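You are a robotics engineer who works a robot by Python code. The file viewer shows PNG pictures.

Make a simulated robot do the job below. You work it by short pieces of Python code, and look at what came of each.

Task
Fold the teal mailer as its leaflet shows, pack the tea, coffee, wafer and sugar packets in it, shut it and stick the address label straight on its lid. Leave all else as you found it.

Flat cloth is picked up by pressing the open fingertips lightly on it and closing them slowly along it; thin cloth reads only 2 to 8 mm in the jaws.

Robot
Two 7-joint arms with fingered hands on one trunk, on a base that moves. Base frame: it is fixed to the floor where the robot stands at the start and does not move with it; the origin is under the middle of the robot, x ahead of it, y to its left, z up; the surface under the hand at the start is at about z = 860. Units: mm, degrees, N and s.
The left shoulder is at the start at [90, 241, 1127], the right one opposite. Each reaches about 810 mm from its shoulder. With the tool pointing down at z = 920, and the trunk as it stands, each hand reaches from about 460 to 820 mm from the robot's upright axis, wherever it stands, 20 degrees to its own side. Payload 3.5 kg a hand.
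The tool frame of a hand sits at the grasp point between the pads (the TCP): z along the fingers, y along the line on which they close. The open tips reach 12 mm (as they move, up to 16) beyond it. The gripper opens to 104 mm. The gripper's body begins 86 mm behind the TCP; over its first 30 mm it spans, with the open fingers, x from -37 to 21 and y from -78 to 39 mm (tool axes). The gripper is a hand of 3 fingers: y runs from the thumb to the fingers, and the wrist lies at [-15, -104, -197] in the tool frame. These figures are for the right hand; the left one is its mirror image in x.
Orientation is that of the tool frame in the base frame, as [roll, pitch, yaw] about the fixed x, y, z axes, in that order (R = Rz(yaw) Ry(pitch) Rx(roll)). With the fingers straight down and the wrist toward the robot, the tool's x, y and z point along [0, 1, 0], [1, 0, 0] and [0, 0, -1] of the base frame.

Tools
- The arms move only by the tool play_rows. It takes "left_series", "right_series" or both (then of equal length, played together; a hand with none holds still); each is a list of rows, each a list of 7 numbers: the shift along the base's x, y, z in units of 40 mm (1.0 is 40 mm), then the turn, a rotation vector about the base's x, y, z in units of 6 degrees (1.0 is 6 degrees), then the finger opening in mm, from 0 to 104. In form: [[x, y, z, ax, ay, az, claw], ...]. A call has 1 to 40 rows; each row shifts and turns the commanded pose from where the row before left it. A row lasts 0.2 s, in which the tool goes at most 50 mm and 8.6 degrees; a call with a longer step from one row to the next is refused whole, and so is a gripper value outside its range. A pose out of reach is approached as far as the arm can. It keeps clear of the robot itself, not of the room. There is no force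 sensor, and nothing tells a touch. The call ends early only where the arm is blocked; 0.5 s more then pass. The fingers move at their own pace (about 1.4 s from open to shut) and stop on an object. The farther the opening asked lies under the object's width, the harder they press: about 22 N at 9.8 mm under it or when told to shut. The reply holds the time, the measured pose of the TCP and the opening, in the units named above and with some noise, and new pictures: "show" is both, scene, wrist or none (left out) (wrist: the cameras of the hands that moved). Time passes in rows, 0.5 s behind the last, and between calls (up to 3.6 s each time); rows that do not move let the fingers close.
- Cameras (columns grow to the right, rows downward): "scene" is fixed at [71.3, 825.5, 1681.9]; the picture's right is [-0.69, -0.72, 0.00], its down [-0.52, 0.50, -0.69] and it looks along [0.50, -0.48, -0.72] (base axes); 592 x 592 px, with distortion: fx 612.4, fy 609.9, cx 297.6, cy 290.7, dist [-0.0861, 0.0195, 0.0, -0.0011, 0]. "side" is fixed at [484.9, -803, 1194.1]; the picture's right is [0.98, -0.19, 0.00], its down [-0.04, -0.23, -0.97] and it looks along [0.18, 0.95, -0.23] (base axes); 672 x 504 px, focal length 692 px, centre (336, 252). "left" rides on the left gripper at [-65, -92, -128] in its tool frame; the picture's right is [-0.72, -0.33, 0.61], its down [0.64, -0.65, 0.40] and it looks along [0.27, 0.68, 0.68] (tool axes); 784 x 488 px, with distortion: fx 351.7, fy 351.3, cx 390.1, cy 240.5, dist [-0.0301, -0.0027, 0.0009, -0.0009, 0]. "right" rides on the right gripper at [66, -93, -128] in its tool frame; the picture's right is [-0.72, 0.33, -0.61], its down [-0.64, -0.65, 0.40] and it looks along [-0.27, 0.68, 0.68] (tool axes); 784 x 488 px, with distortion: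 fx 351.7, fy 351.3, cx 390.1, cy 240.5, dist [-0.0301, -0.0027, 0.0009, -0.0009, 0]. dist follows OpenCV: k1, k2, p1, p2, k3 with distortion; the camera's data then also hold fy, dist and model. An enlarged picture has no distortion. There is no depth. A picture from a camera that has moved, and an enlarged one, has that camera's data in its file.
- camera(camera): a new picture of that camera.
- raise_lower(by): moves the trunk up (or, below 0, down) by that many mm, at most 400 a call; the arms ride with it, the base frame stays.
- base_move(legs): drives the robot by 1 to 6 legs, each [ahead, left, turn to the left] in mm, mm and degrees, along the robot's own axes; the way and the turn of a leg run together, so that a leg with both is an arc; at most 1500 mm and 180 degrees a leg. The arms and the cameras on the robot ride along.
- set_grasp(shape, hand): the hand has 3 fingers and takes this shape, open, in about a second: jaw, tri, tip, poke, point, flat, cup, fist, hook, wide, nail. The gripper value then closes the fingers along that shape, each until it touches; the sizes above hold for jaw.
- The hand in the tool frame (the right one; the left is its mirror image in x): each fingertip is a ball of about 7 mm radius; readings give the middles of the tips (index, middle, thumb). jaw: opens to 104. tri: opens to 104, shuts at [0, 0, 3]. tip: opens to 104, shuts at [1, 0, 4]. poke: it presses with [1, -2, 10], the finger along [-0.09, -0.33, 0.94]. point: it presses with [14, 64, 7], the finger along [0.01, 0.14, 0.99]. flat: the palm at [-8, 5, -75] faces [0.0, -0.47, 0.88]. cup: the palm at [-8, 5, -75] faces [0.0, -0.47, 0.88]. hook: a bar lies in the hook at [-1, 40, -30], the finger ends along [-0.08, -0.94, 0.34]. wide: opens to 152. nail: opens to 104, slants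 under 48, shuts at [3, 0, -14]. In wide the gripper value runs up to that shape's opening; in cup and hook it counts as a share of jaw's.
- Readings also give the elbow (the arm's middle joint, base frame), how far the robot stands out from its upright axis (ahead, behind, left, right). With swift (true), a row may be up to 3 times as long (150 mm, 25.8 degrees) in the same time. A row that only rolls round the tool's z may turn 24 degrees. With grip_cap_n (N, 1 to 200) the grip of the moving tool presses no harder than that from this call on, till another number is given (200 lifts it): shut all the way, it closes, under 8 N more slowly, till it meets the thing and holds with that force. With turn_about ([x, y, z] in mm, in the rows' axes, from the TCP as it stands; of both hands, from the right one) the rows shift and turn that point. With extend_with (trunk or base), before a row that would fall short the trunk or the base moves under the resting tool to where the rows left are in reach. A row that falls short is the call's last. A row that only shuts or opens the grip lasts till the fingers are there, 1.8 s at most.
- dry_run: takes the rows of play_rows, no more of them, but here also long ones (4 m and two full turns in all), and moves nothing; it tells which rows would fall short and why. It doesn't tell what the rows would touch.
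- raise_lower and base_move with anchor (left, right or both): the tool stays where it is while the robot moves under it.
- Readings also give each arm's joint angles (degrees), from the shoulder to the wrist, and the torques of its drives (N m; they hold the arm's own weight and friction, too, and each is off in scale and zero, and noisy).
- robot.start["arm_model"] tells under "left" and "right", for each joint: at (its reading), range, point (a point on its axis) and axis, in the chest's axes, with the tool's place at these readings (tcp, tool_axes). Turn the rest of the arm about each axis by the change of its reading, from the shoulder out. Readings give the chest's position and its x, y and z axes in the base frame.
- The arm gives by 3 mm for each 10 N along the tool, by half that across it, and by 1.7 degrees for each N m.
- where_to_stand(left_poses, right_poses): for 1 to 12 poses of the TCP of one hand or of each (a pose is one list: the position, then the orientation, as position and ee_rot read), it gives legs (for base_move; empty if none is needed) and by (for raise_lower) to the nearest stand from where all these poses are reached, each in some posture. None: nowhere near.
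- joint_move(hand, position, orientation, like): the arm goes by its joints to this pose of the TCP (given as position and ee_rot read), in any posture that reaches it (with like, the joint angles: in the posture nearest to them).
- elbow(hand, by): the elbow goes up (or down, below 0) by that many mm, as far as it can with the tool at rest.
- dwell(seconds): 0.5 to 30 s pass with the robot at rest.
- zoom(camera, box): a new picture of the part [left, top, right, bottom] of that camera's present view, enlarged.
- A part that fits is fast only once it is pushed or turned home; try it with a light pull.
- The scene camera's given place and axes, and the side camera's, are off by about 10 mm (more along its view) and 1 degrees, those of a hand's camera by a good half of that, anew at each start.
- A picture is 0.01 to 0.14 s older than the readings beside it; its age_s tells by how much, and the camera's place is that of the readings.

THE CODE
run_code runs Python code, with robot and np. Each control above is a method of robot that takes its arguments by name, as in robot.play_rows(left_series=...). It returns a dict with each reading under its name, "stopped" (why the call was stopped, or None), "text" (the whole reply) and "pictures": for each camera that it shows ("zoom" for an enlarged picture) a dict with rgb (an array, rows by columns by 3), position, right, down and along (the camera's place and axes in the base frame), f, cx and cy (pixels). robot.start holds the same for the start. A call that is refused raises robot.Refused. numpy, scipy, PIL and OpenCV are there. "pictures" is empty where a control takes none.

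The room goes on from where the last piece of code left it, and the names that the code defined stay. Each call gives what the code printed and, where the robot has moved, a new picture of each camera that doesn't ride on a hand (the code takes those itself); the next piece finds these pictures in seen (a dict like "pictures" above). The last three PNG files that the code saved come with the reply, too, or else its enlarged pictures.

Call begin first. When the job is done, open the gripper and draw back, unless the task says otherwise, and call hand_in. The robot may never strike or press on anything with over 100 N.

Request:
begin()

```text
The code runs in /workdir/runs/start0.
time: 0.0
left_position: [450.4, 299.6, 1105.9]
left_ee_rot: [180.0, 0.0, 90.0]
left_finger_gap: 103.6
left_shape: jaw
left_fingertips: [[-6.7, 58.2, 3.8], [11.4, 59.0, 4.1], [0.2, -58.5, 2.5]]
left_joint angles: [83.8, 57.5, -26.6, 125.1, 74.9, -115.2, 48.9]
left_joint torques: [10.6, 3.26, 5.4, -1.52, -0.33, 0.59, 0.17]
left_elbow: [263.0, 488.0, 1100.8]
right_position: [568.5, -139.0, 1150.0]
right_ee_rot: [-179.9, 0.0, 90.0]
right_finger_gap: 103.3
right_shape: jaw
right_fingertips: [[6.0, 58.0, 4.0], [-11.1, 58.5, 3.7], [-0.1, -58.8, 2.6]]
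right_joint angles: [102.0, 22.2, -46.0, 92.7, 54.3, -115.2, 48.9]
right_joint torques: [11.08, 0.08, 3.13, 0.96, -0.29, 0.37, 0.08]
right_elbow: [378.6, -333.8, 1153.0]
trunk travel left (down, up): [-225.0, 529.0]
robot x, y, heading: [1.2, 1.0, 0.1]
stands out: [645.0, 240.0, 565.0, 410.0]
chest position: [70.2, -0.6, 1131.3]
chest axes: [[0.9807, 0.0, -0.1953], [0.0, 1.0, 0.0], [0.1953, 0.0, 0.9807]]
at 0 s; pictures: scene, side
```

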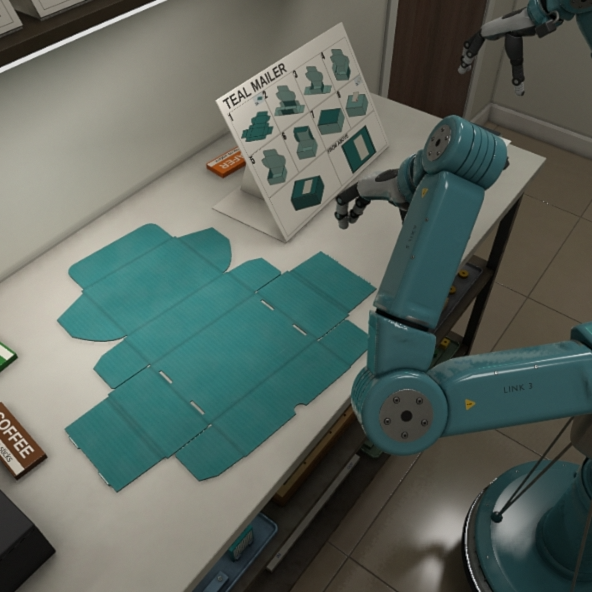

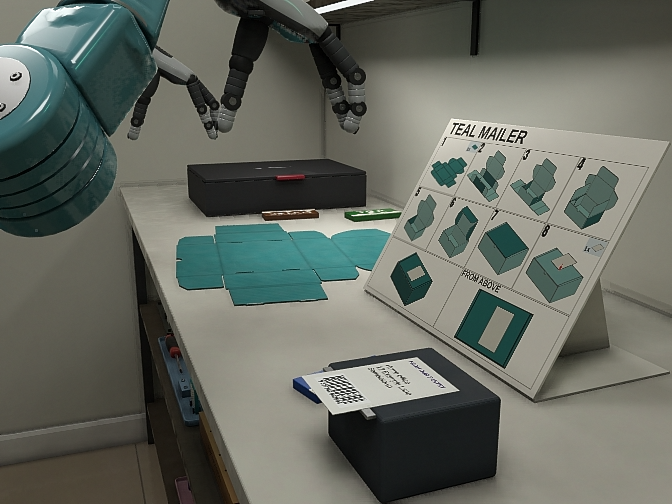

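```python
from PIL import Image
import cv2
def save(p,name):
    Image.fromarray(p['rgb']).save(name)
print(robot.start.keys())
print(robot.start['arm_model'])
r=robot.zoom(camera='side',box=[360,110,660,410]); save(r['pictures']['zoom'],'z1.png')
print({k:v for k,v in r['pictures']['zoom'].items() if k!='rgb'}, r['pictures']['zoom']['rgb'].shape)
r=robot.camera(camera='left'); save(r['pictures']['left'],'l.png')
r=robot.camera(camera='right'); save(r['pictures']['right'],'r.png')
print(r['text'])
```

```text
dict_keys(['stopped', 'text', 'time', 'left_position', 'left_ee_rot', 'left_finger_gap', 'left_shape', 'left_fingertips', 'left_joint angles', 'left_joint torques', 'left_elbow', 'right_position', 'right_ee_rot', 'right_finger_gap', 'right_shape', 'right_fingertips', 'right_joint angles', 'right_joint torques', 'right_elbow', 'trunk travel left (down, up)', 'robot x, y, heading', 'stands out', 'chest position', 'chest axes', 'pictures', 'arm_model'])
{'left': {'at': [83.8, 57.49, -26.6, 125.08, 74.9, -115.17, 48.86], 'range': [[-66.0, 170.0], [-23.0, 147.0], [-147.0, 147.0], [2.0, 144.0], [-164.0, 164.0], [-115.0, 115.0], [-172.0, 172.0]], 'point': [[20.0, 173.5, 0.0], [20.0, 240.5, 0.0], [68.3, 316.8, -5.2], [194.7, 487.9, 6.9], [222.1, 443.1, 84.3], [237.1, 314.0, 222.0], [278.1, 314.0, 185.4]], 'axis': [[0.0, -1.0, 0.0], [0.1079, 0.0, 0.9942], [-0.5343, -0.8433, 0.058], [0.7013, -0.4806, -0.5266], [-0.0792, 0.6816, -0.7274], [-0.5014, -0.6579, -0.5619], [-0.7462, 0.0, 0.6658]], 'slides': [False, False, False, False, False, False, False], 'tcp': [378.0, 298.9, 49.0], 'tool_axes': [[0.0, 1.0, 0.0], [0.9808, 0.0, 0.1952], [0.1952, 0.0, -0.9808]]}, 'right': {'at': [102.02, 22.2, -45.96, 92.66, 54.31, -115.16, 48.89], 'range': [[-66.0, 170.0], [-23.0, 147.0], [-147.0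, 147.0], [2.0, 144.0], [-164.0, 164.0], [-115.0, 115.0], [-172.0, 172.0]], 'point': [[20.0, -173.5, 0.0], [20.0, -240.5, 0.0], [101.9, -274.7, 17.5], [296.6, -335.3, 79.3], [329.8, -284.5, 150.6], [344.7, -155.3, 288.2], [385.7, -155.3, 251.6]], 'axis': [[0.0, -1.0, 0.0], [0.2083, 0.0, -0.9781], [0.9056, -0.3778, 0.1929], [-0.4066, -0.6436, 0.6484], [0.0787, 0.6824, 0.7267], [0.502, -0.657, 0.5625], [0.7461, -0.0001, -0.6658]], 'slides': [False, False, False, False, False, False, False], 'tcp': [485.6, -140.3, 115.1], 'tool_axes': [[-0.0004, 1.0, -0.0006], [0.9808, 0.0005, 0.1952], [0.1952, -0.0005, -0.9808]]}}
{'position': array([ 484.9, -803. , 1194.1]), 'right': array([ 0.9819, -0.1894,  0.    ]), 'down': array([-0.0445, -0.2305, -0.9721]), 'along': array([ 0.1841,  0.9545, -0.2348]), 'f': 1163.2, 'cx': 107.5, 'cy': 238.6, 'age_s': 0.12} (504, 672, 3)
taken
at 0 s; pictures: z1.png, l.png, r.png
```

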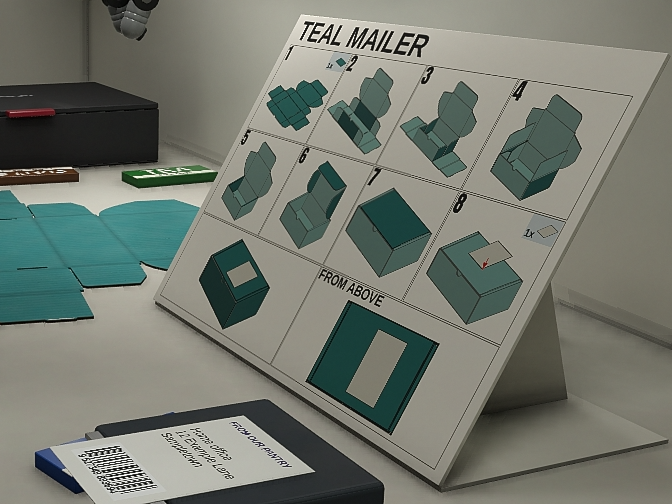

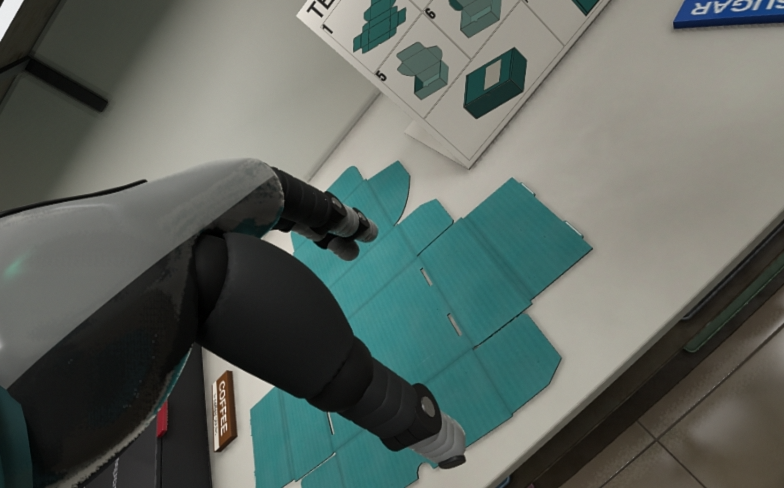

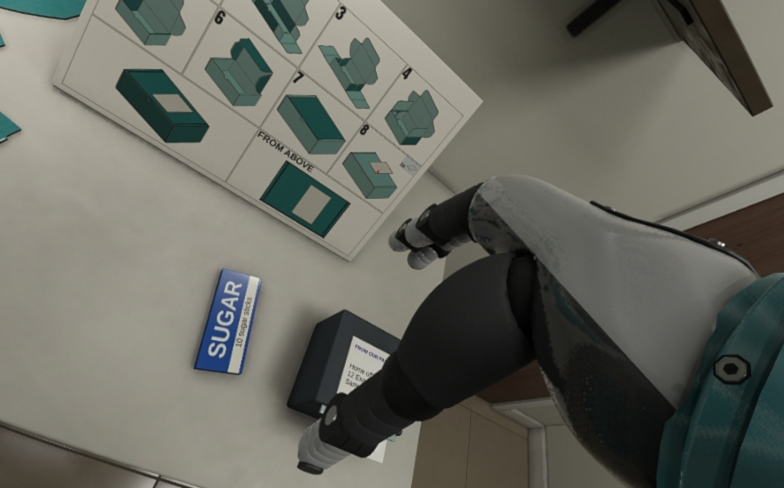

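```python
def zoom(cam,box,name=None):
    r=robot.zoom(camera=cam,box=box); p=r['pictures']['zoom']
    if name: save(p,name)
    return p
zoom('side',[420,130,540,220],'z1.png')
zoom('side',[500,140,630,240],'z2.png')
zoom('side',[395,185,535,275],'z3.png')
```

```text
at 0 s; pictures: z1.png, z2.png, z3.png
```

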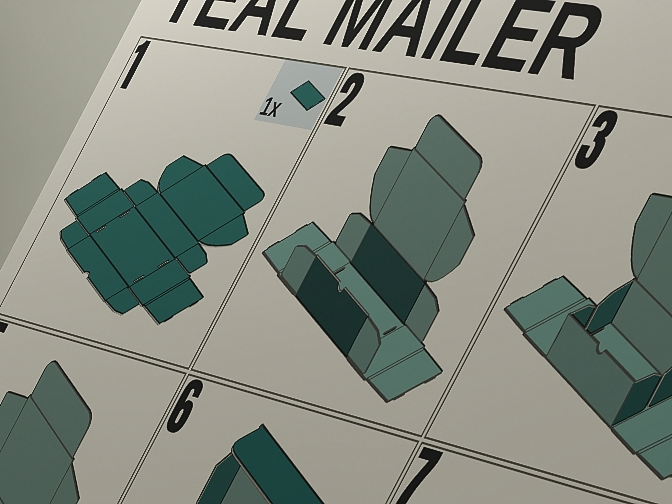

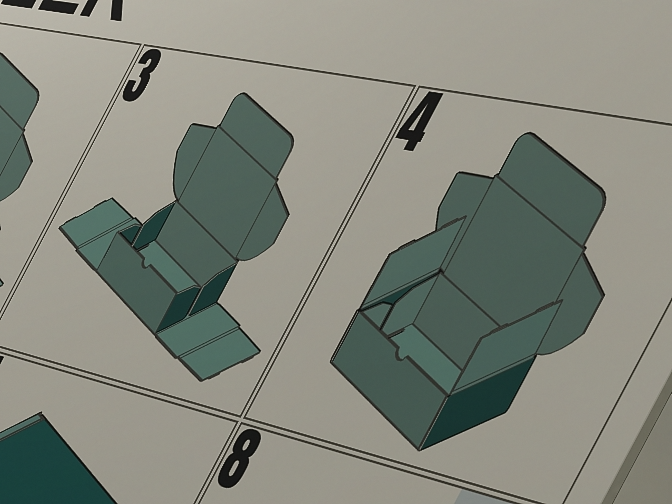

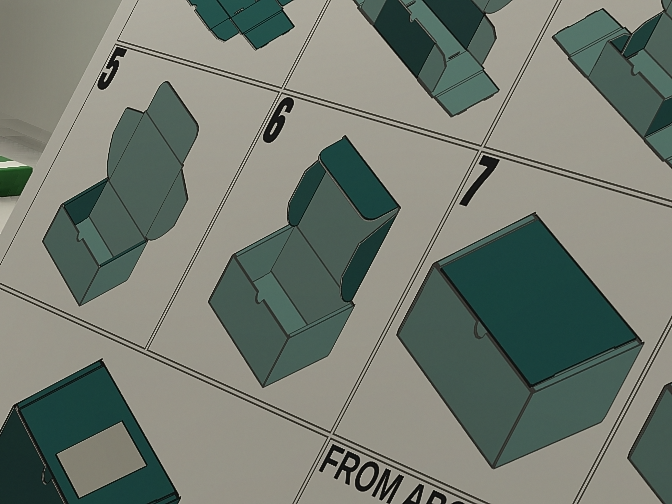

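```python
zoom('side',[440,220,620,380],'z1.png')
zoom('scene',[40,200,390,510],'z2.png')
zoom('side',[270,330,520,504],'z3.png')
```

```text
at 0 s; pictures: z1.png, z2.png, z3.png
```

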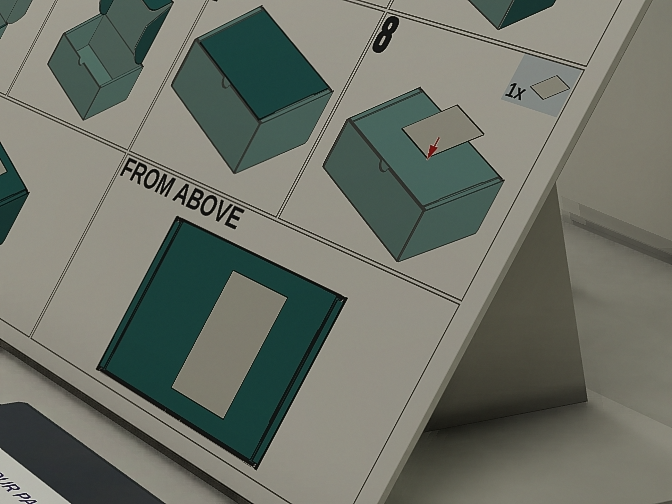

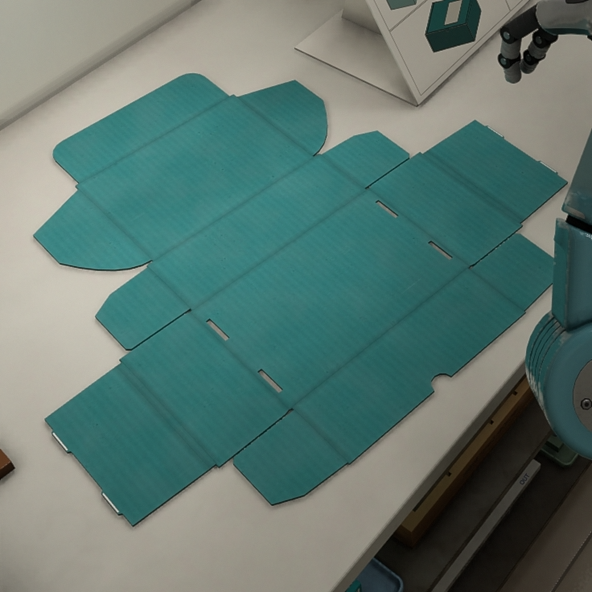

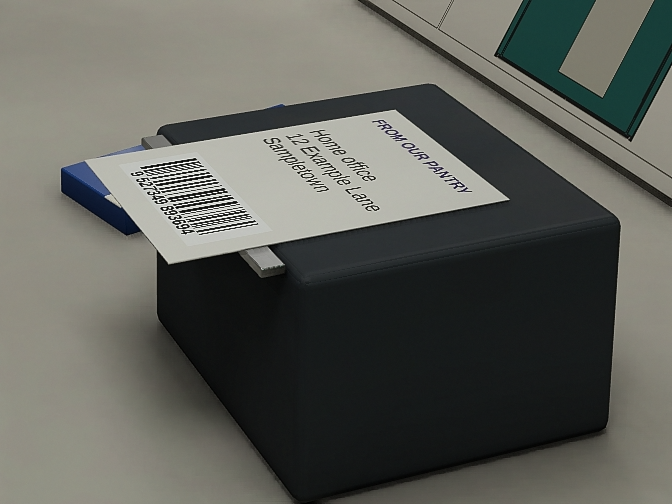

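```python
from scipy.spatial.transform import Rotation as Rot
np.set_printoptions(precision=1,suppress=True,linewidth=160)
def camK(p):
    f=p['f']; fy=p.get('fy',f)
    K=np.array([[f,0,p['cx']],[0,fy,p['cy']],[0,0,1.]])
    d=np.array(p.get('dist',[0,0,0,0,0]),float)
    R=np.array([p['right'],p['down'],p['along']],float)
    return K,d,R,np.array(p['position'],float)
def proj(p,P):
    K,d,R,c=camK(p); P=np.atleast_2d(np.array(P,float))
    X=(P-c)@R.T
    x=X[:,0]/X[:,2]; y=X[:,1]/X[:,2]; r2=x*x+y*y
    k=1+d[0]*r2+d[1]*r2**2+d[4]*r2**3
    xd=x*k+2*d[2]*x*y+d[3]*(r2+2*x*x); yd=y*k+d[2]*(r2+2*y*y)+2*d[3]*x*y
    uv=np.stack([K[0,0]*xd+K[0,2],K[1,1]*yd+K[1,2]],1)
    uv[(X[:,2]<=1)|(r2>3.5)]=-1e4
    return uv
def ray(p,uv):
    K,d,R,c=camK(p)
    n=cv2.undistortPoints(np.array(uv,float).reshape(-1,1,2),K,d).reshape(-1,2)
    D=np.c_[n,np.ones(len(n))]@R
    return c,D/np.linalg.norm(D,axis=1,keepdims=True)
def onz(p,uv,z=860):
    c,D=ray(p,uv); t=(z-c[2])/D[:,2]
    return c+D*t[:,None]
def tri(obs):
    A=np.zeros((3,3));b=np.zeros(3);L=[]
    for p,uv in obs:
        c,D=ray(p,[uv]);d=D[0];M=np.eye(3)-np.outer(d,d);A+=M;b+=M@c;L.append((c,M))
    X=np.linalg.solve(A,b)
    return X,[round(float(np.linalg.norm(M@(X-c))),1) for c,M in L]
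def ortho(p,x0,x1,y0,y1,z=860,s=1.5,grid=50,name=None):
    xs=np.arange(x1,x0,-1/s); ys=np.arange(y1,y0,-1/s)
    Y,X=np.meshgrid(ys,xs)
    uv=proj(p,np.stack([X.ravel(),Y.ravel(),np.full(X.size,z)],1)).reshape(X.shape+(2,)).astype(np.float32)
    im=cv2.remap(p['rgb'],uv[...,0],uv[...,1],cv2.INTER_CUBIC)
    im=np.ascontiguousarray(im)
    if grid:
        ov=im.copy()
        for x in range(int(np.ceil(x0/grid))*grid,int(x1)+1,grid):
            r=int(round((x1-x)*s)); cv2.line(ov,(0,r),(im.shape[1],r),(255,255,0),1)
        for y in range(int(np.ceil(y0/grid))*grid,int(y1)+1,grid):
            c=int(round((y1-y)*s)); cv2.line(ov,(c,0),(c,im.shape[0]),(255,255,0),1)
        im=cv2.addWeighted(im,0.75,ov,0.25,0)
        for x in range(int(np.ceil(x0/grid))*grid,int(x1)+1,grid):
            r=int(round((x1-x)*s)); cv2.putText(im,str(x),(2,r-2),0,0.4,(255,0,0),1)
        for y in range(int(np.ceil(y0/grid))*grid,int(y1)+1,grid):
            c=int(round((y1-y)*s)); cv2.putText(im,str(y),(c+2,12),0,0.4,(255,0,0),1)
    if name: Image.fromarray(im).save(name)
    return im
def cam(c,name=None):
    p=robot.camera(camera=c)['pictures'][c]
    if name: save(p,name)
    return p
sc0=cam('scene'); sd0=cam('side'); l0=cam('left'); r0=cam('right')
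print({k:v for k,v in sc0.items() if k!='rgb'})
print({k:v for k,v in l0.items() if k!='rgb'})
ortho(sc0,350,1050,-500,800,s=0.9,name='a.png')
ortho(l0,350,1050,-500,800,s=0.9,name='b.png')
ortho(r0,350,1050,-700,600,s=0.9,name='c.png')
```

```text
{'position': array([  71.3,  825.5, 1681.9]), 'right': array([-0.7, -0.7,  0. ]), 'down': array([-0.5,  0.5, -0.7]), 'along': array([ 0.5, -0.5, -0.7]), 'f': 612.4, 'cx': 297.6, 'cy': 290.7, 'fy': 609.9, 'dist': array([-0.1,  0. ,  0. , -0. ,  0. ]), 'model': 'radial', 'age_s': 0.097}
{'position': array([ 358.1,  234.7, 1232.9]), 'right': array([-0.3, -0.7, -0.6]), 'down': array([-0.7,  0.6, -0.4]), 'along': array([ 0.7,  0.3, -0.7]), 'f': 351.7, 'cx': 390.1, 'cy': 240.5, 'fy': 351.3, 'dist': array([-0., -0.,  0., -0.,  0.]), 'model': 'radial', 'age_s': 0.054}
at 0 s; pictures: a.png, b.png, c.png
```

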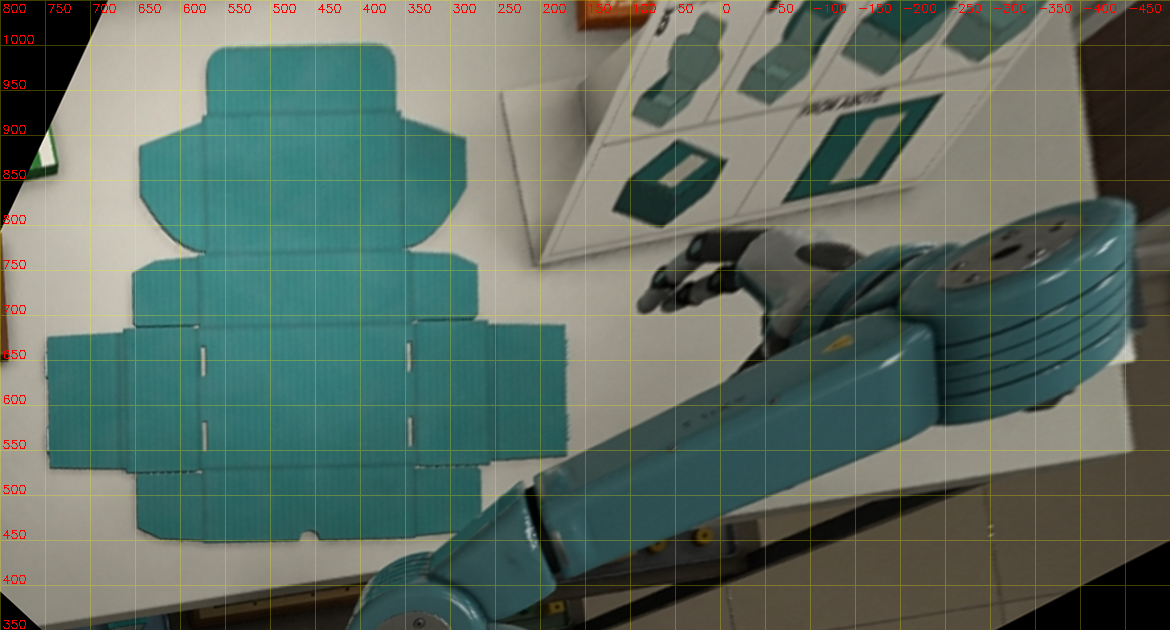

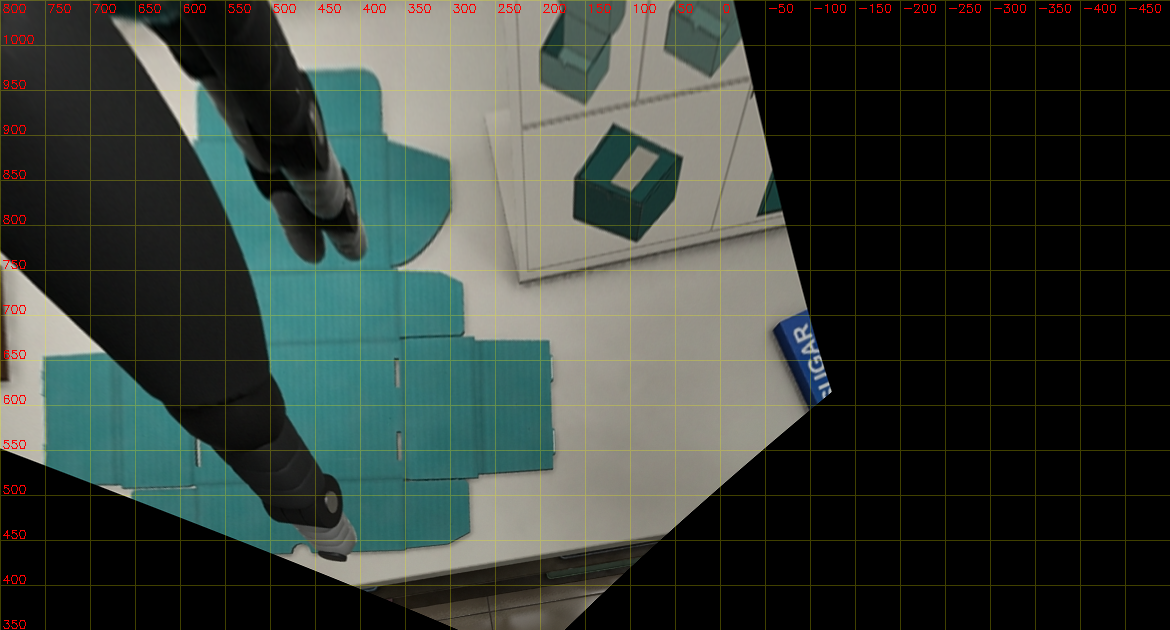

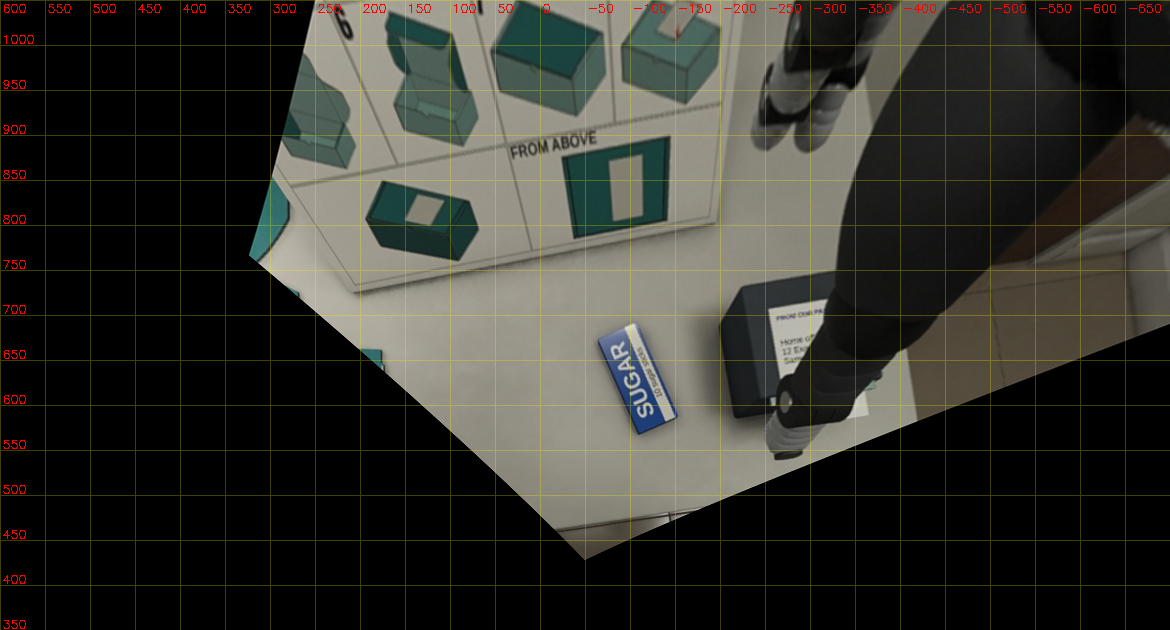

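```python
zoom('side',[165,215,285,315],'z1.png')
zoom('side',[260,200,400,315],'z2.png')
zoom('side',[110,130,410,330],'z3.png')
```

```text
at 0 s; pictures: z1.png, z2.png, z3.png
```

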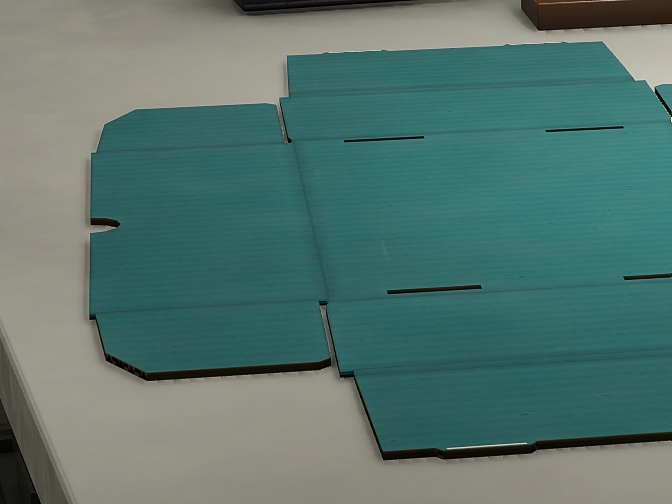

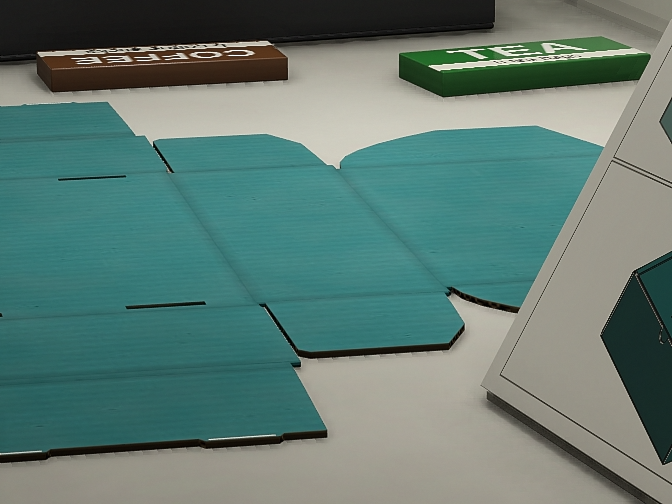

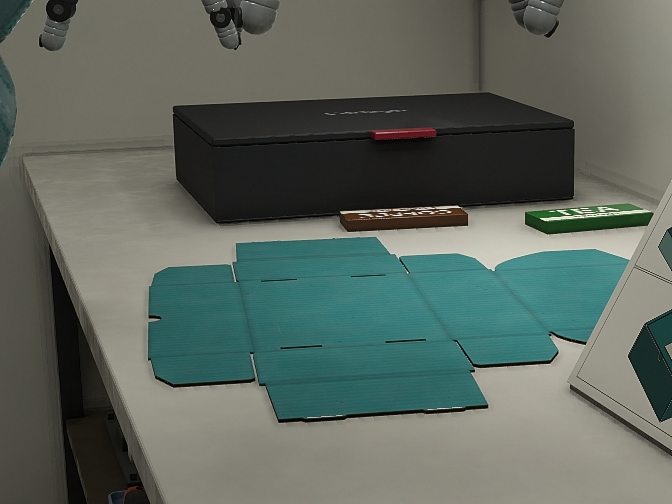

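```python
S={'last':robot.start}
def eul2R(e): return Rot.from_euler('xyz',e,degrees=True).as_matrix()
def R2eul(R): return Rot.from_matrix(R).as_euler('xyz',degrees=True)
def upd(r):
    if 'left_position' in r: S['last']=r
    return r
def pose(h,r=None):
    r=r or S['last']
    return np.array(r[h+'_position'],float),eul2R(r[h+'_ee_rot'])
def show(r=None):
    r=r or S['last']
    for h in ('left','right'):
        print(h,r[h+'_position'],r[h+'_ee_rot'],'gap',r[h+'_finger_gap'],r[h+'_shape'],'q',r[h+'_joint angles'],'elb',r[h+'_elbow'])
    print('t',r['time'],'base',r['robot x, y, heading'],'chest',r['chest position'],'stopped',r['stopped'])
r=upd(robot.base_move(legs=[[0,470,0]])); print(r['text'])
```

```text
time: 2.6
left_position: [453.9, 758.9, 1105.6]
left_ee_rot: [-180.0, 0.1, 89.4]
left_finger_gap: 103.6
left_shape: jaw
left_fingertips: [[-6.7, 58.2, 3.8], [11.4, 59.0, 4.1], [0.2, -58.5, 2.5]]
left_joint angles: [83.8, 57.5, -26.6, 125.1, 74.9, -115.1, 48.9]
left_joint torques: [10.77, 3.07, 5.28, -1.22, -0.35, 0.6, 0.19]
left_elbow: [269.7, 947.1, 1100.0]
right_position: [569.1, 318.5, 1150.2]
right_ee_rot: [180.0, 0.2, 89.6]
right_finger_gap: 103.3
right_shape: jaw
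right_fingertips: [[6.0, 58.0, 4.0], [-11.1, 58.5, 3.7], [-0.1, -58.8, 2.6]]
right_joint angles: [102.0, 22.2, -46.0, 92.6, 54.3, -115.2, 48.9]
right_joint torques: [10.92, 0.52, 3.25, 0.92, -0.31, 0.35, 0.07]
right_elbow: [376.4, 126.0, 1154.7]
trunk travel left (down, up): [-225.0, 529.0]
robot x, y, heading: [1.1, 465.9, -0.5]
stands out: [645.0, 240.0, 566.0, 409.0]
chest position: [71.8, 462.3, 1130.7]
chest axes: [[0.9807, -0.0077, -0.1953], [0.0077, 1.0, -0.0008], [0.1953, -0.0007, 0.9807]]
at 3 s; pictures: scene, side
```

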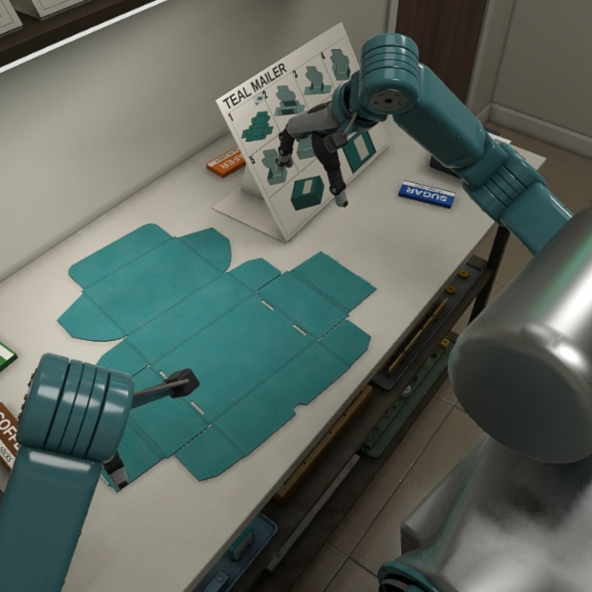

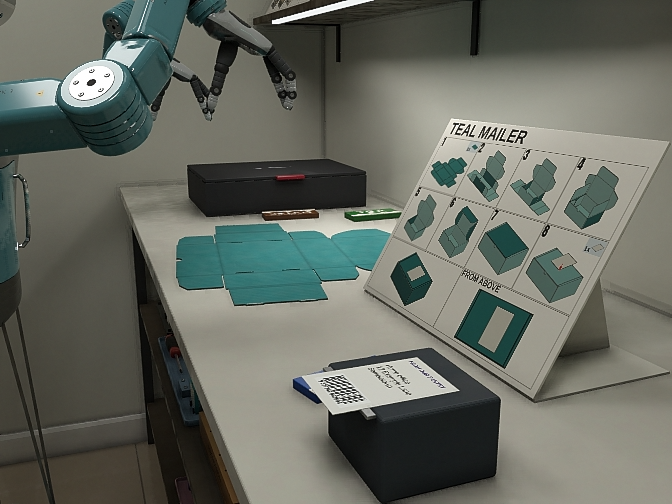

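```python
from scipy.spatial.transform import Slerp
CMD={}
def sync(h=None):
    for hh in ([h] if h else ['left','right']):
        p,R=pose(hh); g=CMD.get(hh,{}).get('g',104.)
        CMD[hh]={'p':p,'R':R,'g':g}
sync()
def Rx(a): return Rot.from_euler('x',a,degrees=True).as_matrix()
def Ry(a): return Rot.from_euler('y',a,degrees=True).as_matrix()
def Rz(a): return Rot.from_euler('z',a,degrees=True).as_matrix()
R0=eul2R([180,0,90])
def ori(yaw=0,tilt=0,roll=0):
    # yaw: heading of tool y (thumb->fingers); tilt>0: fingers point ahead (toward heading); roll about heading axis
    return Rz(yaw)@Rx(roll)@Ry(-tilt)@R0
def angle(Ra,Rb): return np.degrees(np.linalg.norm(Rot.from_matrix(Rb@Ra.T).as_rotvec()))
def fill(h,wps):
    c=CMD[h]; out=[]; p,R,g=c['p'],c['R'],c['g']
    for w in wps:
        w=list(w)+[None]*(3-len(w))
        p=p if w[0] is None else np.array(w[0],float); R=R if w[1] is None else w[1]; g=g if w[2] is None else float(w[2])
        out.append((p,R,g))
    return out
def plan(L=None,R=None,v=30,w=7):
    W={h:fill(h,x) for h,x in (('left',L),('right',R)) if x is not None}
    n=max(len(x) for x in W.values())
    for h in W: W[h]+= [W[h][-1]]*(n-len(W[h]))
    prev={h:(CMD[h]['p'],CMD[h]['R'],CMD[h]['g']) for h in W}
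    seq={h:[] for h in W}
    for i in range(n):
        k=1
        for h in W:
            k=max(k,int(np.ceil(np.linalg.norm(W[h][i][0]-prev[h][0])/v-1e-6)),int(np.ceil(angle(prev[h][1],W[h][i][1])/w-1e-6)))
        for h in W:
            p0,Ra,g0=prev[h]; p1,Rb,g1=W[h][i]; rv=Rot.from_matrix(Rb@Ra.T).as_rotvec()
            for j in range(1,k+1):
                s=j/k; seq[h].append((p0+(p1-p0)*s,Rot.from_rotvec(rv*s).as_matrix()@Ra,g0+(g1-g0)*s))
            prev[h]=W[h][i]
    return seq
def rows_of(h,seq,start=None):
    p,R=start or (CMD[h]['p'],CMD[h]['R']); rows=[]
    for (p1,R1,g) in seq:
        rv=np.degrees(Rot.from_matrix(R1@R.T).as_rotvec())
        rows.append([float(x) for x in list((p1-p)/40)+list(rv/6)+[g]]); p,R=p1,R1
    return rows
def mv(L=None,R=None,v=30,w=7,quiet=False,**kw):
    seq=plan(L,R,v,w); n=len(next(iter(seq.values())))
    for a in range(0,n,40):
        args={h+'_series':rows_of(h,seq[h][a:a+40]) for h in seq}
        r=upd(robot.play_rows(**args,**kw))
        for h in seq:
            p,Rr,g=seq[h][a:a+40][-1]; CMD[h]={'p':p,'R':Rr,'g':g}
        if r['stopped']:
            print('STOPPED',r['stopped']); print(r['text'][:600]); 
            for h in seq: sync(h)
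            break
    if not quiet:
        for h in seq:
            p,Rr=pose(h); print(h,p,'err',p-CMD[h]['p'],'aerr %.1f'%angle(Rr,CMD[h]['R']),'gap',r[h+'_finger_gap'],'q',r[h+'_joint angles'])
    return r
def dry(L=None,R=None):
    seq=plan(L,R,v=400,w=45)
    r=robot.dry_run(**{h+'_series':rows_of(h,seq[h]) for h in seq}); return r['text']
VIEWS=[]
def grab(h):
    r=robot.camera(camera=h); p=r['pictures'][h]
    P,Rr=pose(h); p['tcp']=P; p['Rt']=Rr; p['hand']=h
    return p
print(dry(R=[([520,330,1050],ori(20,10))]))
r=mv(R=[([520,330,1050],ori(20,10))],L=[([520,640,1050],ori(-20,10))])
a=grab('left'); b=grab('right'); VIEWS+=[a,b]; save(a,'a.png'); save(b,'b.png')
print(robot.camera(camera='left').keys())
```

```text
every row is in reach
right fingertips at the last pose, as now bent (base frame): [[573.0, 355.0, 1056.0], [579.0, 339.0, 1055.0], [466.0, 310.0, 1037.0]]
left [ 519.2  639.8 1048.7] err [-0.8 -0.2 -1.3] aerr 0.1 gap 103.6 q [82.1, 50.1, -45.5, 125.6, 61.4, -88.7, 43.3]
right [ 518.9  329.5 1048.6] err [-1.1 -0.5 -1.4] aerr 0.2 gap 103.3 q [87.5, 42.1, -52.9, 123.7, 58.1, -90.0, 49.4]
dict_keys(['stopped', 'text', 'taken', 'pictures'])
at 4 s; pictures: scene, side, a.png, b.png
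```

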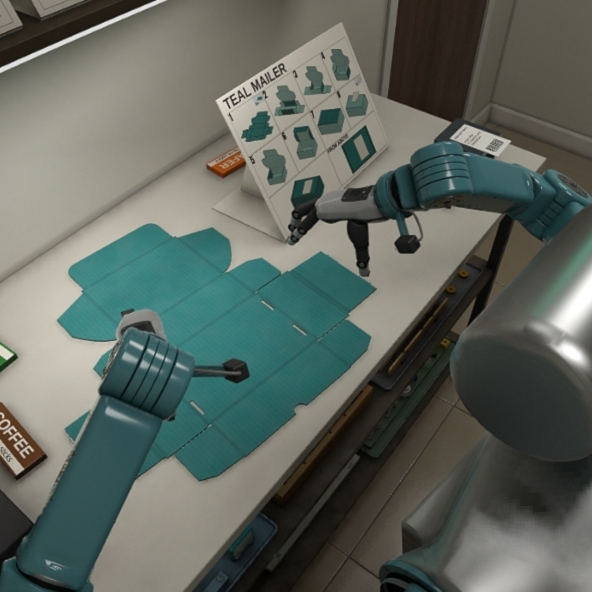

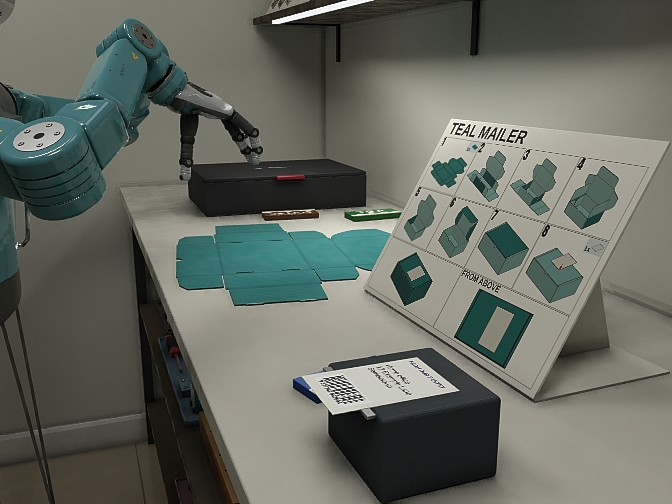

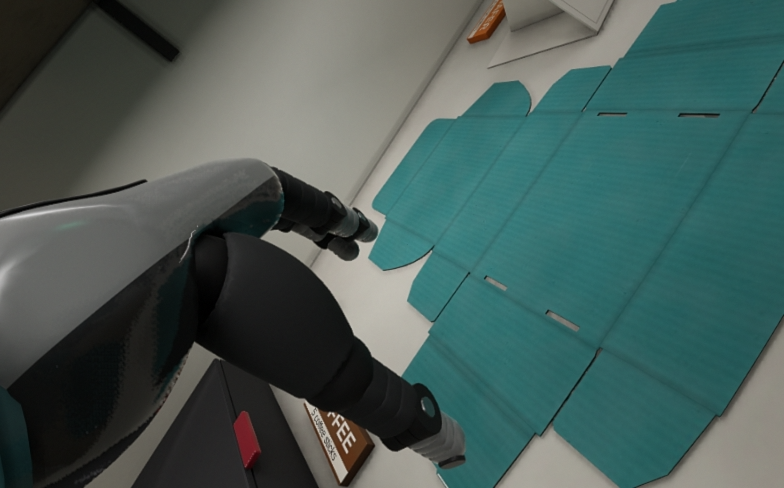

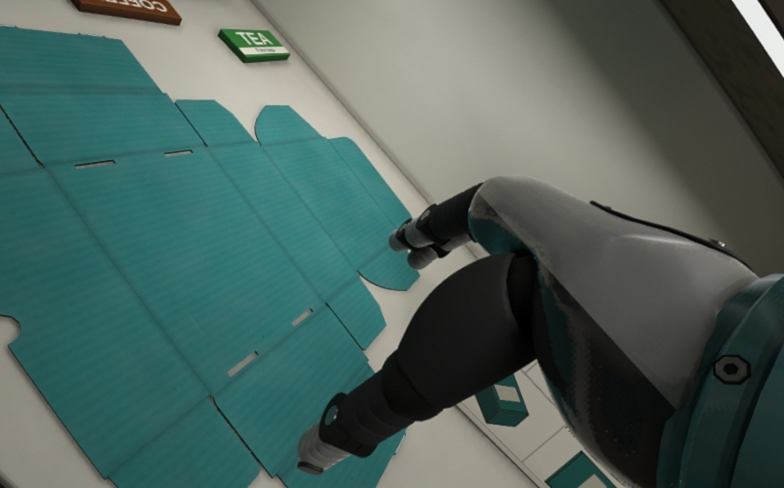

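```python
def both():
    a=grab('left'); b=grab('right'); return a,b
def tile(ps,name,cols=2,scale=1.0):
    ims=[p['rgb'] if isinstance(p,dict) else p for p in ps]
    H=max(i.shape[0] for i in ims); W=max(i.shape[1] for i in ims)
    rows=(len(ims)+cols-1)//cols; T=np.zeros((rows*H,cols*W,3),np.uint8)
    for k,i in enumerate(ims): T[(k//cols)*H:(k//cols)*H+i.shape[0],(k%cols)*W:(k%cols)*W+i.shape[1]]=i
    if scale!=1: T=cv2.resize(T,None,fx=scale,fy=scale,interpolation=cv2.INTER_AREA)
    Image.fromarray(T).save(name)
new=[]
for (x,dy,z,yaw,tilt,roll) in [(560,190,1060,0,0,0),(560,220,1030,-50,0,0),(620,150,990,-25,-5,0),(520,150,960,-10,10,0),(600,230,1100,-35,5,15)]:
    L=[([x,480+dy,z],ori(yaw,tilt,roll))]; R=[([x,460-dy,z],ori(-yaw,tilt,-roll))]
    t=dry(L,R); print(t[:200])
    if 'every row' in t:
        mv(L,R); new+=both()
VIEWS+=new
tile(new,'a.png',cols=4,scale=0.5)
```

```text
every row is in reach
left fingertips at the last pose, as now bent (base frame): [[619.0, 663.0, 1057.0], [620.0, 680.0, 1056.0], [502.0, 669.0, 1058.0]]
right fingertips at the last pose, as now ben
left [ 559.4  669.9 1059.9] err [-0.6 -0.1 -0.1] aerr 0.4 gap 103.6 q [90.6, 41.4, -50.2, 108.6, 58.4, -103.8, 51.7]
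right [ 558.1  268.  1058.1] err [-1.9 -2.  -1.9] aerr 0.4 gap 103.3 q [93.1, 39.5, -54.2, 107.9, 59.3, -102.1, 53.9]
every row is in reach
left fingertips at the last pose, as now bent (base frame): [[593.0, 651.0, 1027.0], [607.0, 661.0, 1026.0], [523.0, 744.0, 1028.0]]
right fingertips at the last pose, as now ben
left [ 558.3  697.7 1030.3] err [-1.7 -2.3  0.3] aerr 0.2 gap 103.6 q [82.1, 49.2, -42.7, 96.5, 85.8, -86.5, -8.9]
right [ 560.7  236.8 1029.6] err [ 0.7 -3.2 -0.4] aerr 0.2 gap 103.3 q [85.3, 47.4, -47.4, 95.4, 86.3, -84.3, -7.8]
every row is in reach
left fingertips at the last pose, as now bent (base frame): [[670.0, 600.0, 981.0], [678.0, 615.0, 980.0], [567.0, 654.0, 992.0]]
right fingertips at the last pose, as now bent (
left [619.1 628.9 989.2] err [-0.9 -1.1 -0.8] aerr 0.1 gap 103.6 q [86.3, 32.9, -53.5, 87.3, 63.1, -86.8, 19.6]
right [620.5 308.2 990. ] err [ 0.5 -1.8  0. ] aerr 0.1 gap 103.9 q [89.1, 30.7, -57.7, 85.4, 64.3, -84.9, 21.4]
every row is in reach
left fingertips at the last pose, as now bent (base frame): [[576.0, 614.0, 966.0], [580.0, 630.0, 966.0], [464.0, 639.0, 947.0]]
right fingertips at the last pose, as now bent (
left [519.2 627.5 959.8] err [-0.8 -2.5 -0.2] aerr 0.4 gap 103.6 q [71.7, 48.1, -54.1, 130.5, 41.1, -88.4, 57.6]
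right [521.  308.6 958.1] err [ 1.  -1.4 -1.9] aerr 0.2 gap 103.9 q [75.9, 45.8, -59.1, 129.0, 41.0, -87.9, 59.8]
every row is in reach
left fingertips at the last pose, as now bent (base frame): [[645.0, 671.0, 1100.0], [655.0, 684.0, 1103.0], [554.0, 744.0, 1092.0]]
right fingertips at the last pose, as now ben
left [ 600.3  708.2 1098.2] err [ 0.3 -1.8 -1.8] aerr 0.3 gap 103.6 q [93.7, 46.4, -48.0, 98.7, 68.2, -87.7, 3.2]
right [ 600.2  226.9 1097.9] err [ 0.2 -3.1 -2.1] aerr 0.4 gap 103.9 q [97.1, 45.2, -53.4, 97.8, 69.7, -85.2, 5.2]
at 12 s; pictures: scene, side, a.png
```

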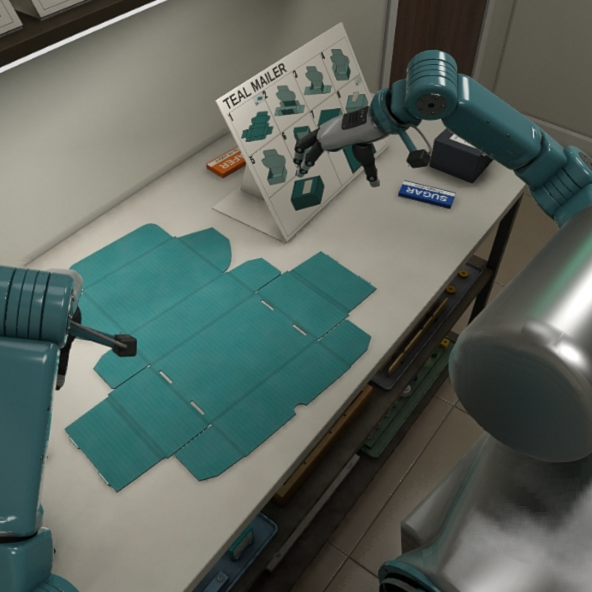

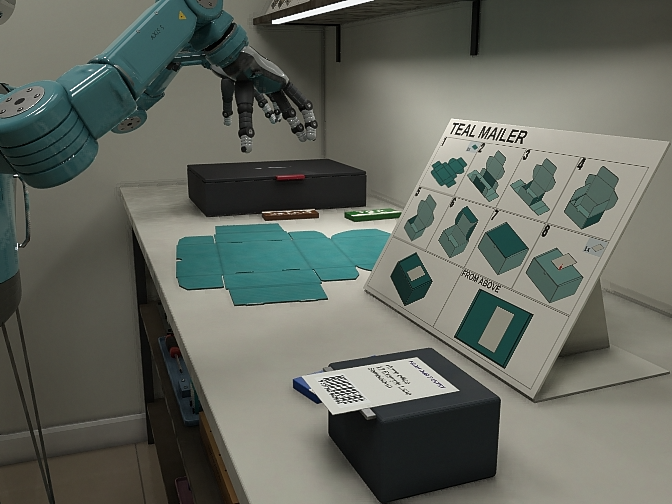

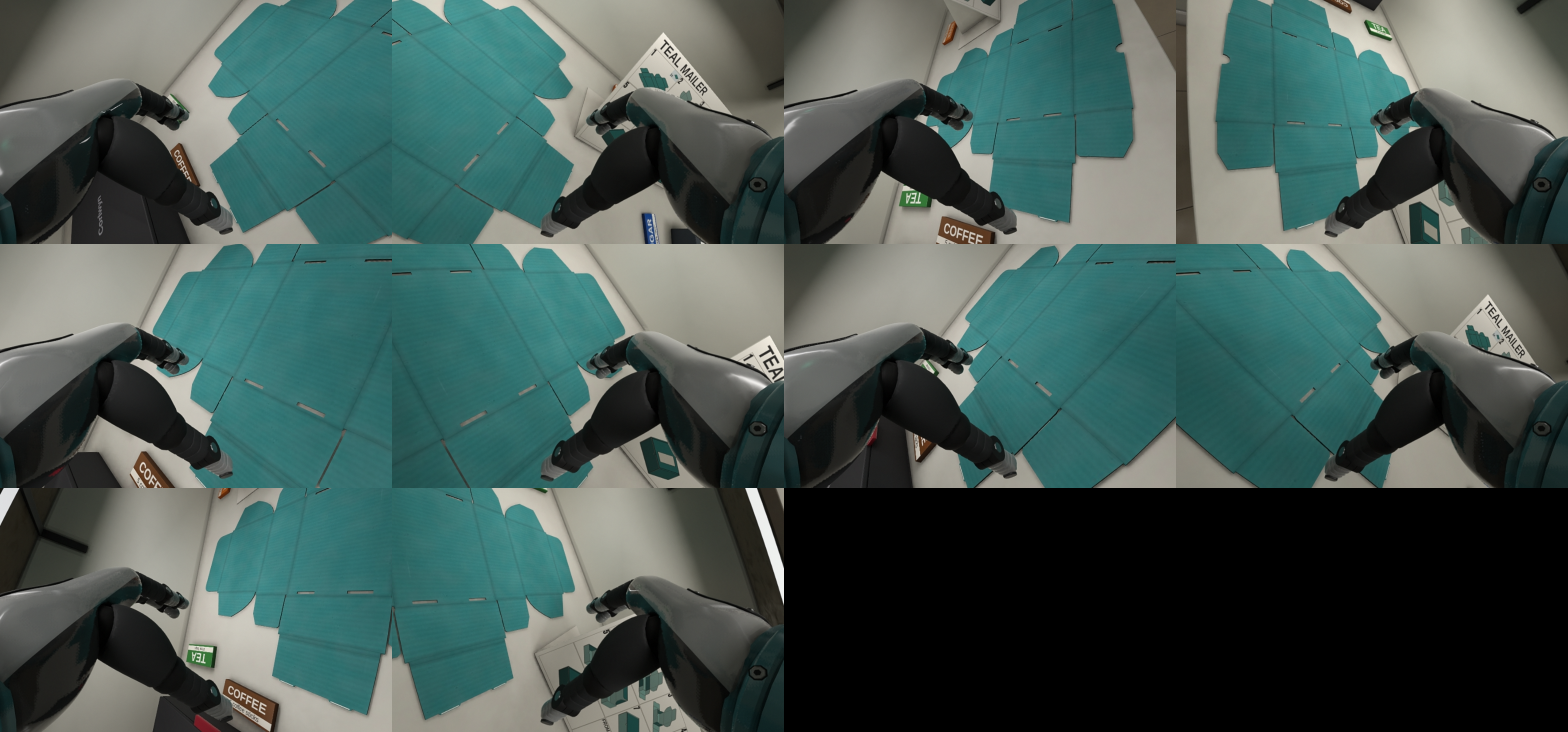

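```python
from scipy.optimize import least_squares
from scipy import ndimage as ndi
sc1=seen['scene']; sd1=seen['side']
def teal(rgb):
    a=rgb.astype(np.float32); t=((a[...,1]+a[...,2])/2-a[...,0])
    return t
def contour_pts(p,valid):
    t=cv2.GaussianBlur(teal(p['rgb']),(0,0),0.6)
    m=t>30
    loc=cv2.GaussianBlur(t*m,(0,0),6)/np.maximum(cv2.GaussianBlur(m.astype(np.float32),(0,0),6),1e-3)
    up=3
    T=cv2.resize(t-np.maximum(loc,40)*0.5,None,fx=up,fy=up,interpolation=cv2.INTER_LINEAR)
    cs,_=cv2.findContours((T>0).astype(np.uint8),cv2.RETR_LIST,cv2.CHAIN_APPROX_NONE)
    pts=np.concatenate([c[:,0,:] for c in cs if len(c)>60]).astype(float)
    pts=(pts+0.5)/up-0.5
    ok=valid[np.clip(pts[:,1].round().astype(int),0,valid.shape[0]-1),np.clip(pts[:,0].round().astype(int),0,valid.shape[1]-1)]
    return pts[ok]
hm=np.ones((488,784),np.uint8)
cv2.fillPoly(hm,[np.array([[0,195],[150,165],[265,148],[390,215],[380,265],[330,285],[380,345],[445,385],[480,440],[475,480],[420,478],[200,370],[120,488],[0,488]])],0)
hm[:4]=0;hm[-4:]=0;hm[:,:4]=0;hm[:,-4:]=0
HM={'left':hm>0,'right':hm[:,::-1]>0}
# reference: zoomed scene picture with the whole blank
mv(L=[([430,800,1080],ori(0,10))],quiet=True)
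scz=zoom('scene',[40,190,390,510]); sdz=zoom('side',[165,200,400,320])
save(scz,'a.png')
vis=[]
for p in VIEWS:
    p['c']=contour_pts(p,HM[p['hand']]); X=onz(p,p['c'],863)
    p['c']=p['c'][(X[:,0]>400)&(X[:,0]<1010)&(X[:,1]>160)&(X[:,1]<775)]
    print(len(p['c']),end=' ')
```

```text
4107 4457 3460 3592 4412 4990 3313 3460 3533 3680 4059 4169
at 14 s; pictures: scene, side, a.png
```

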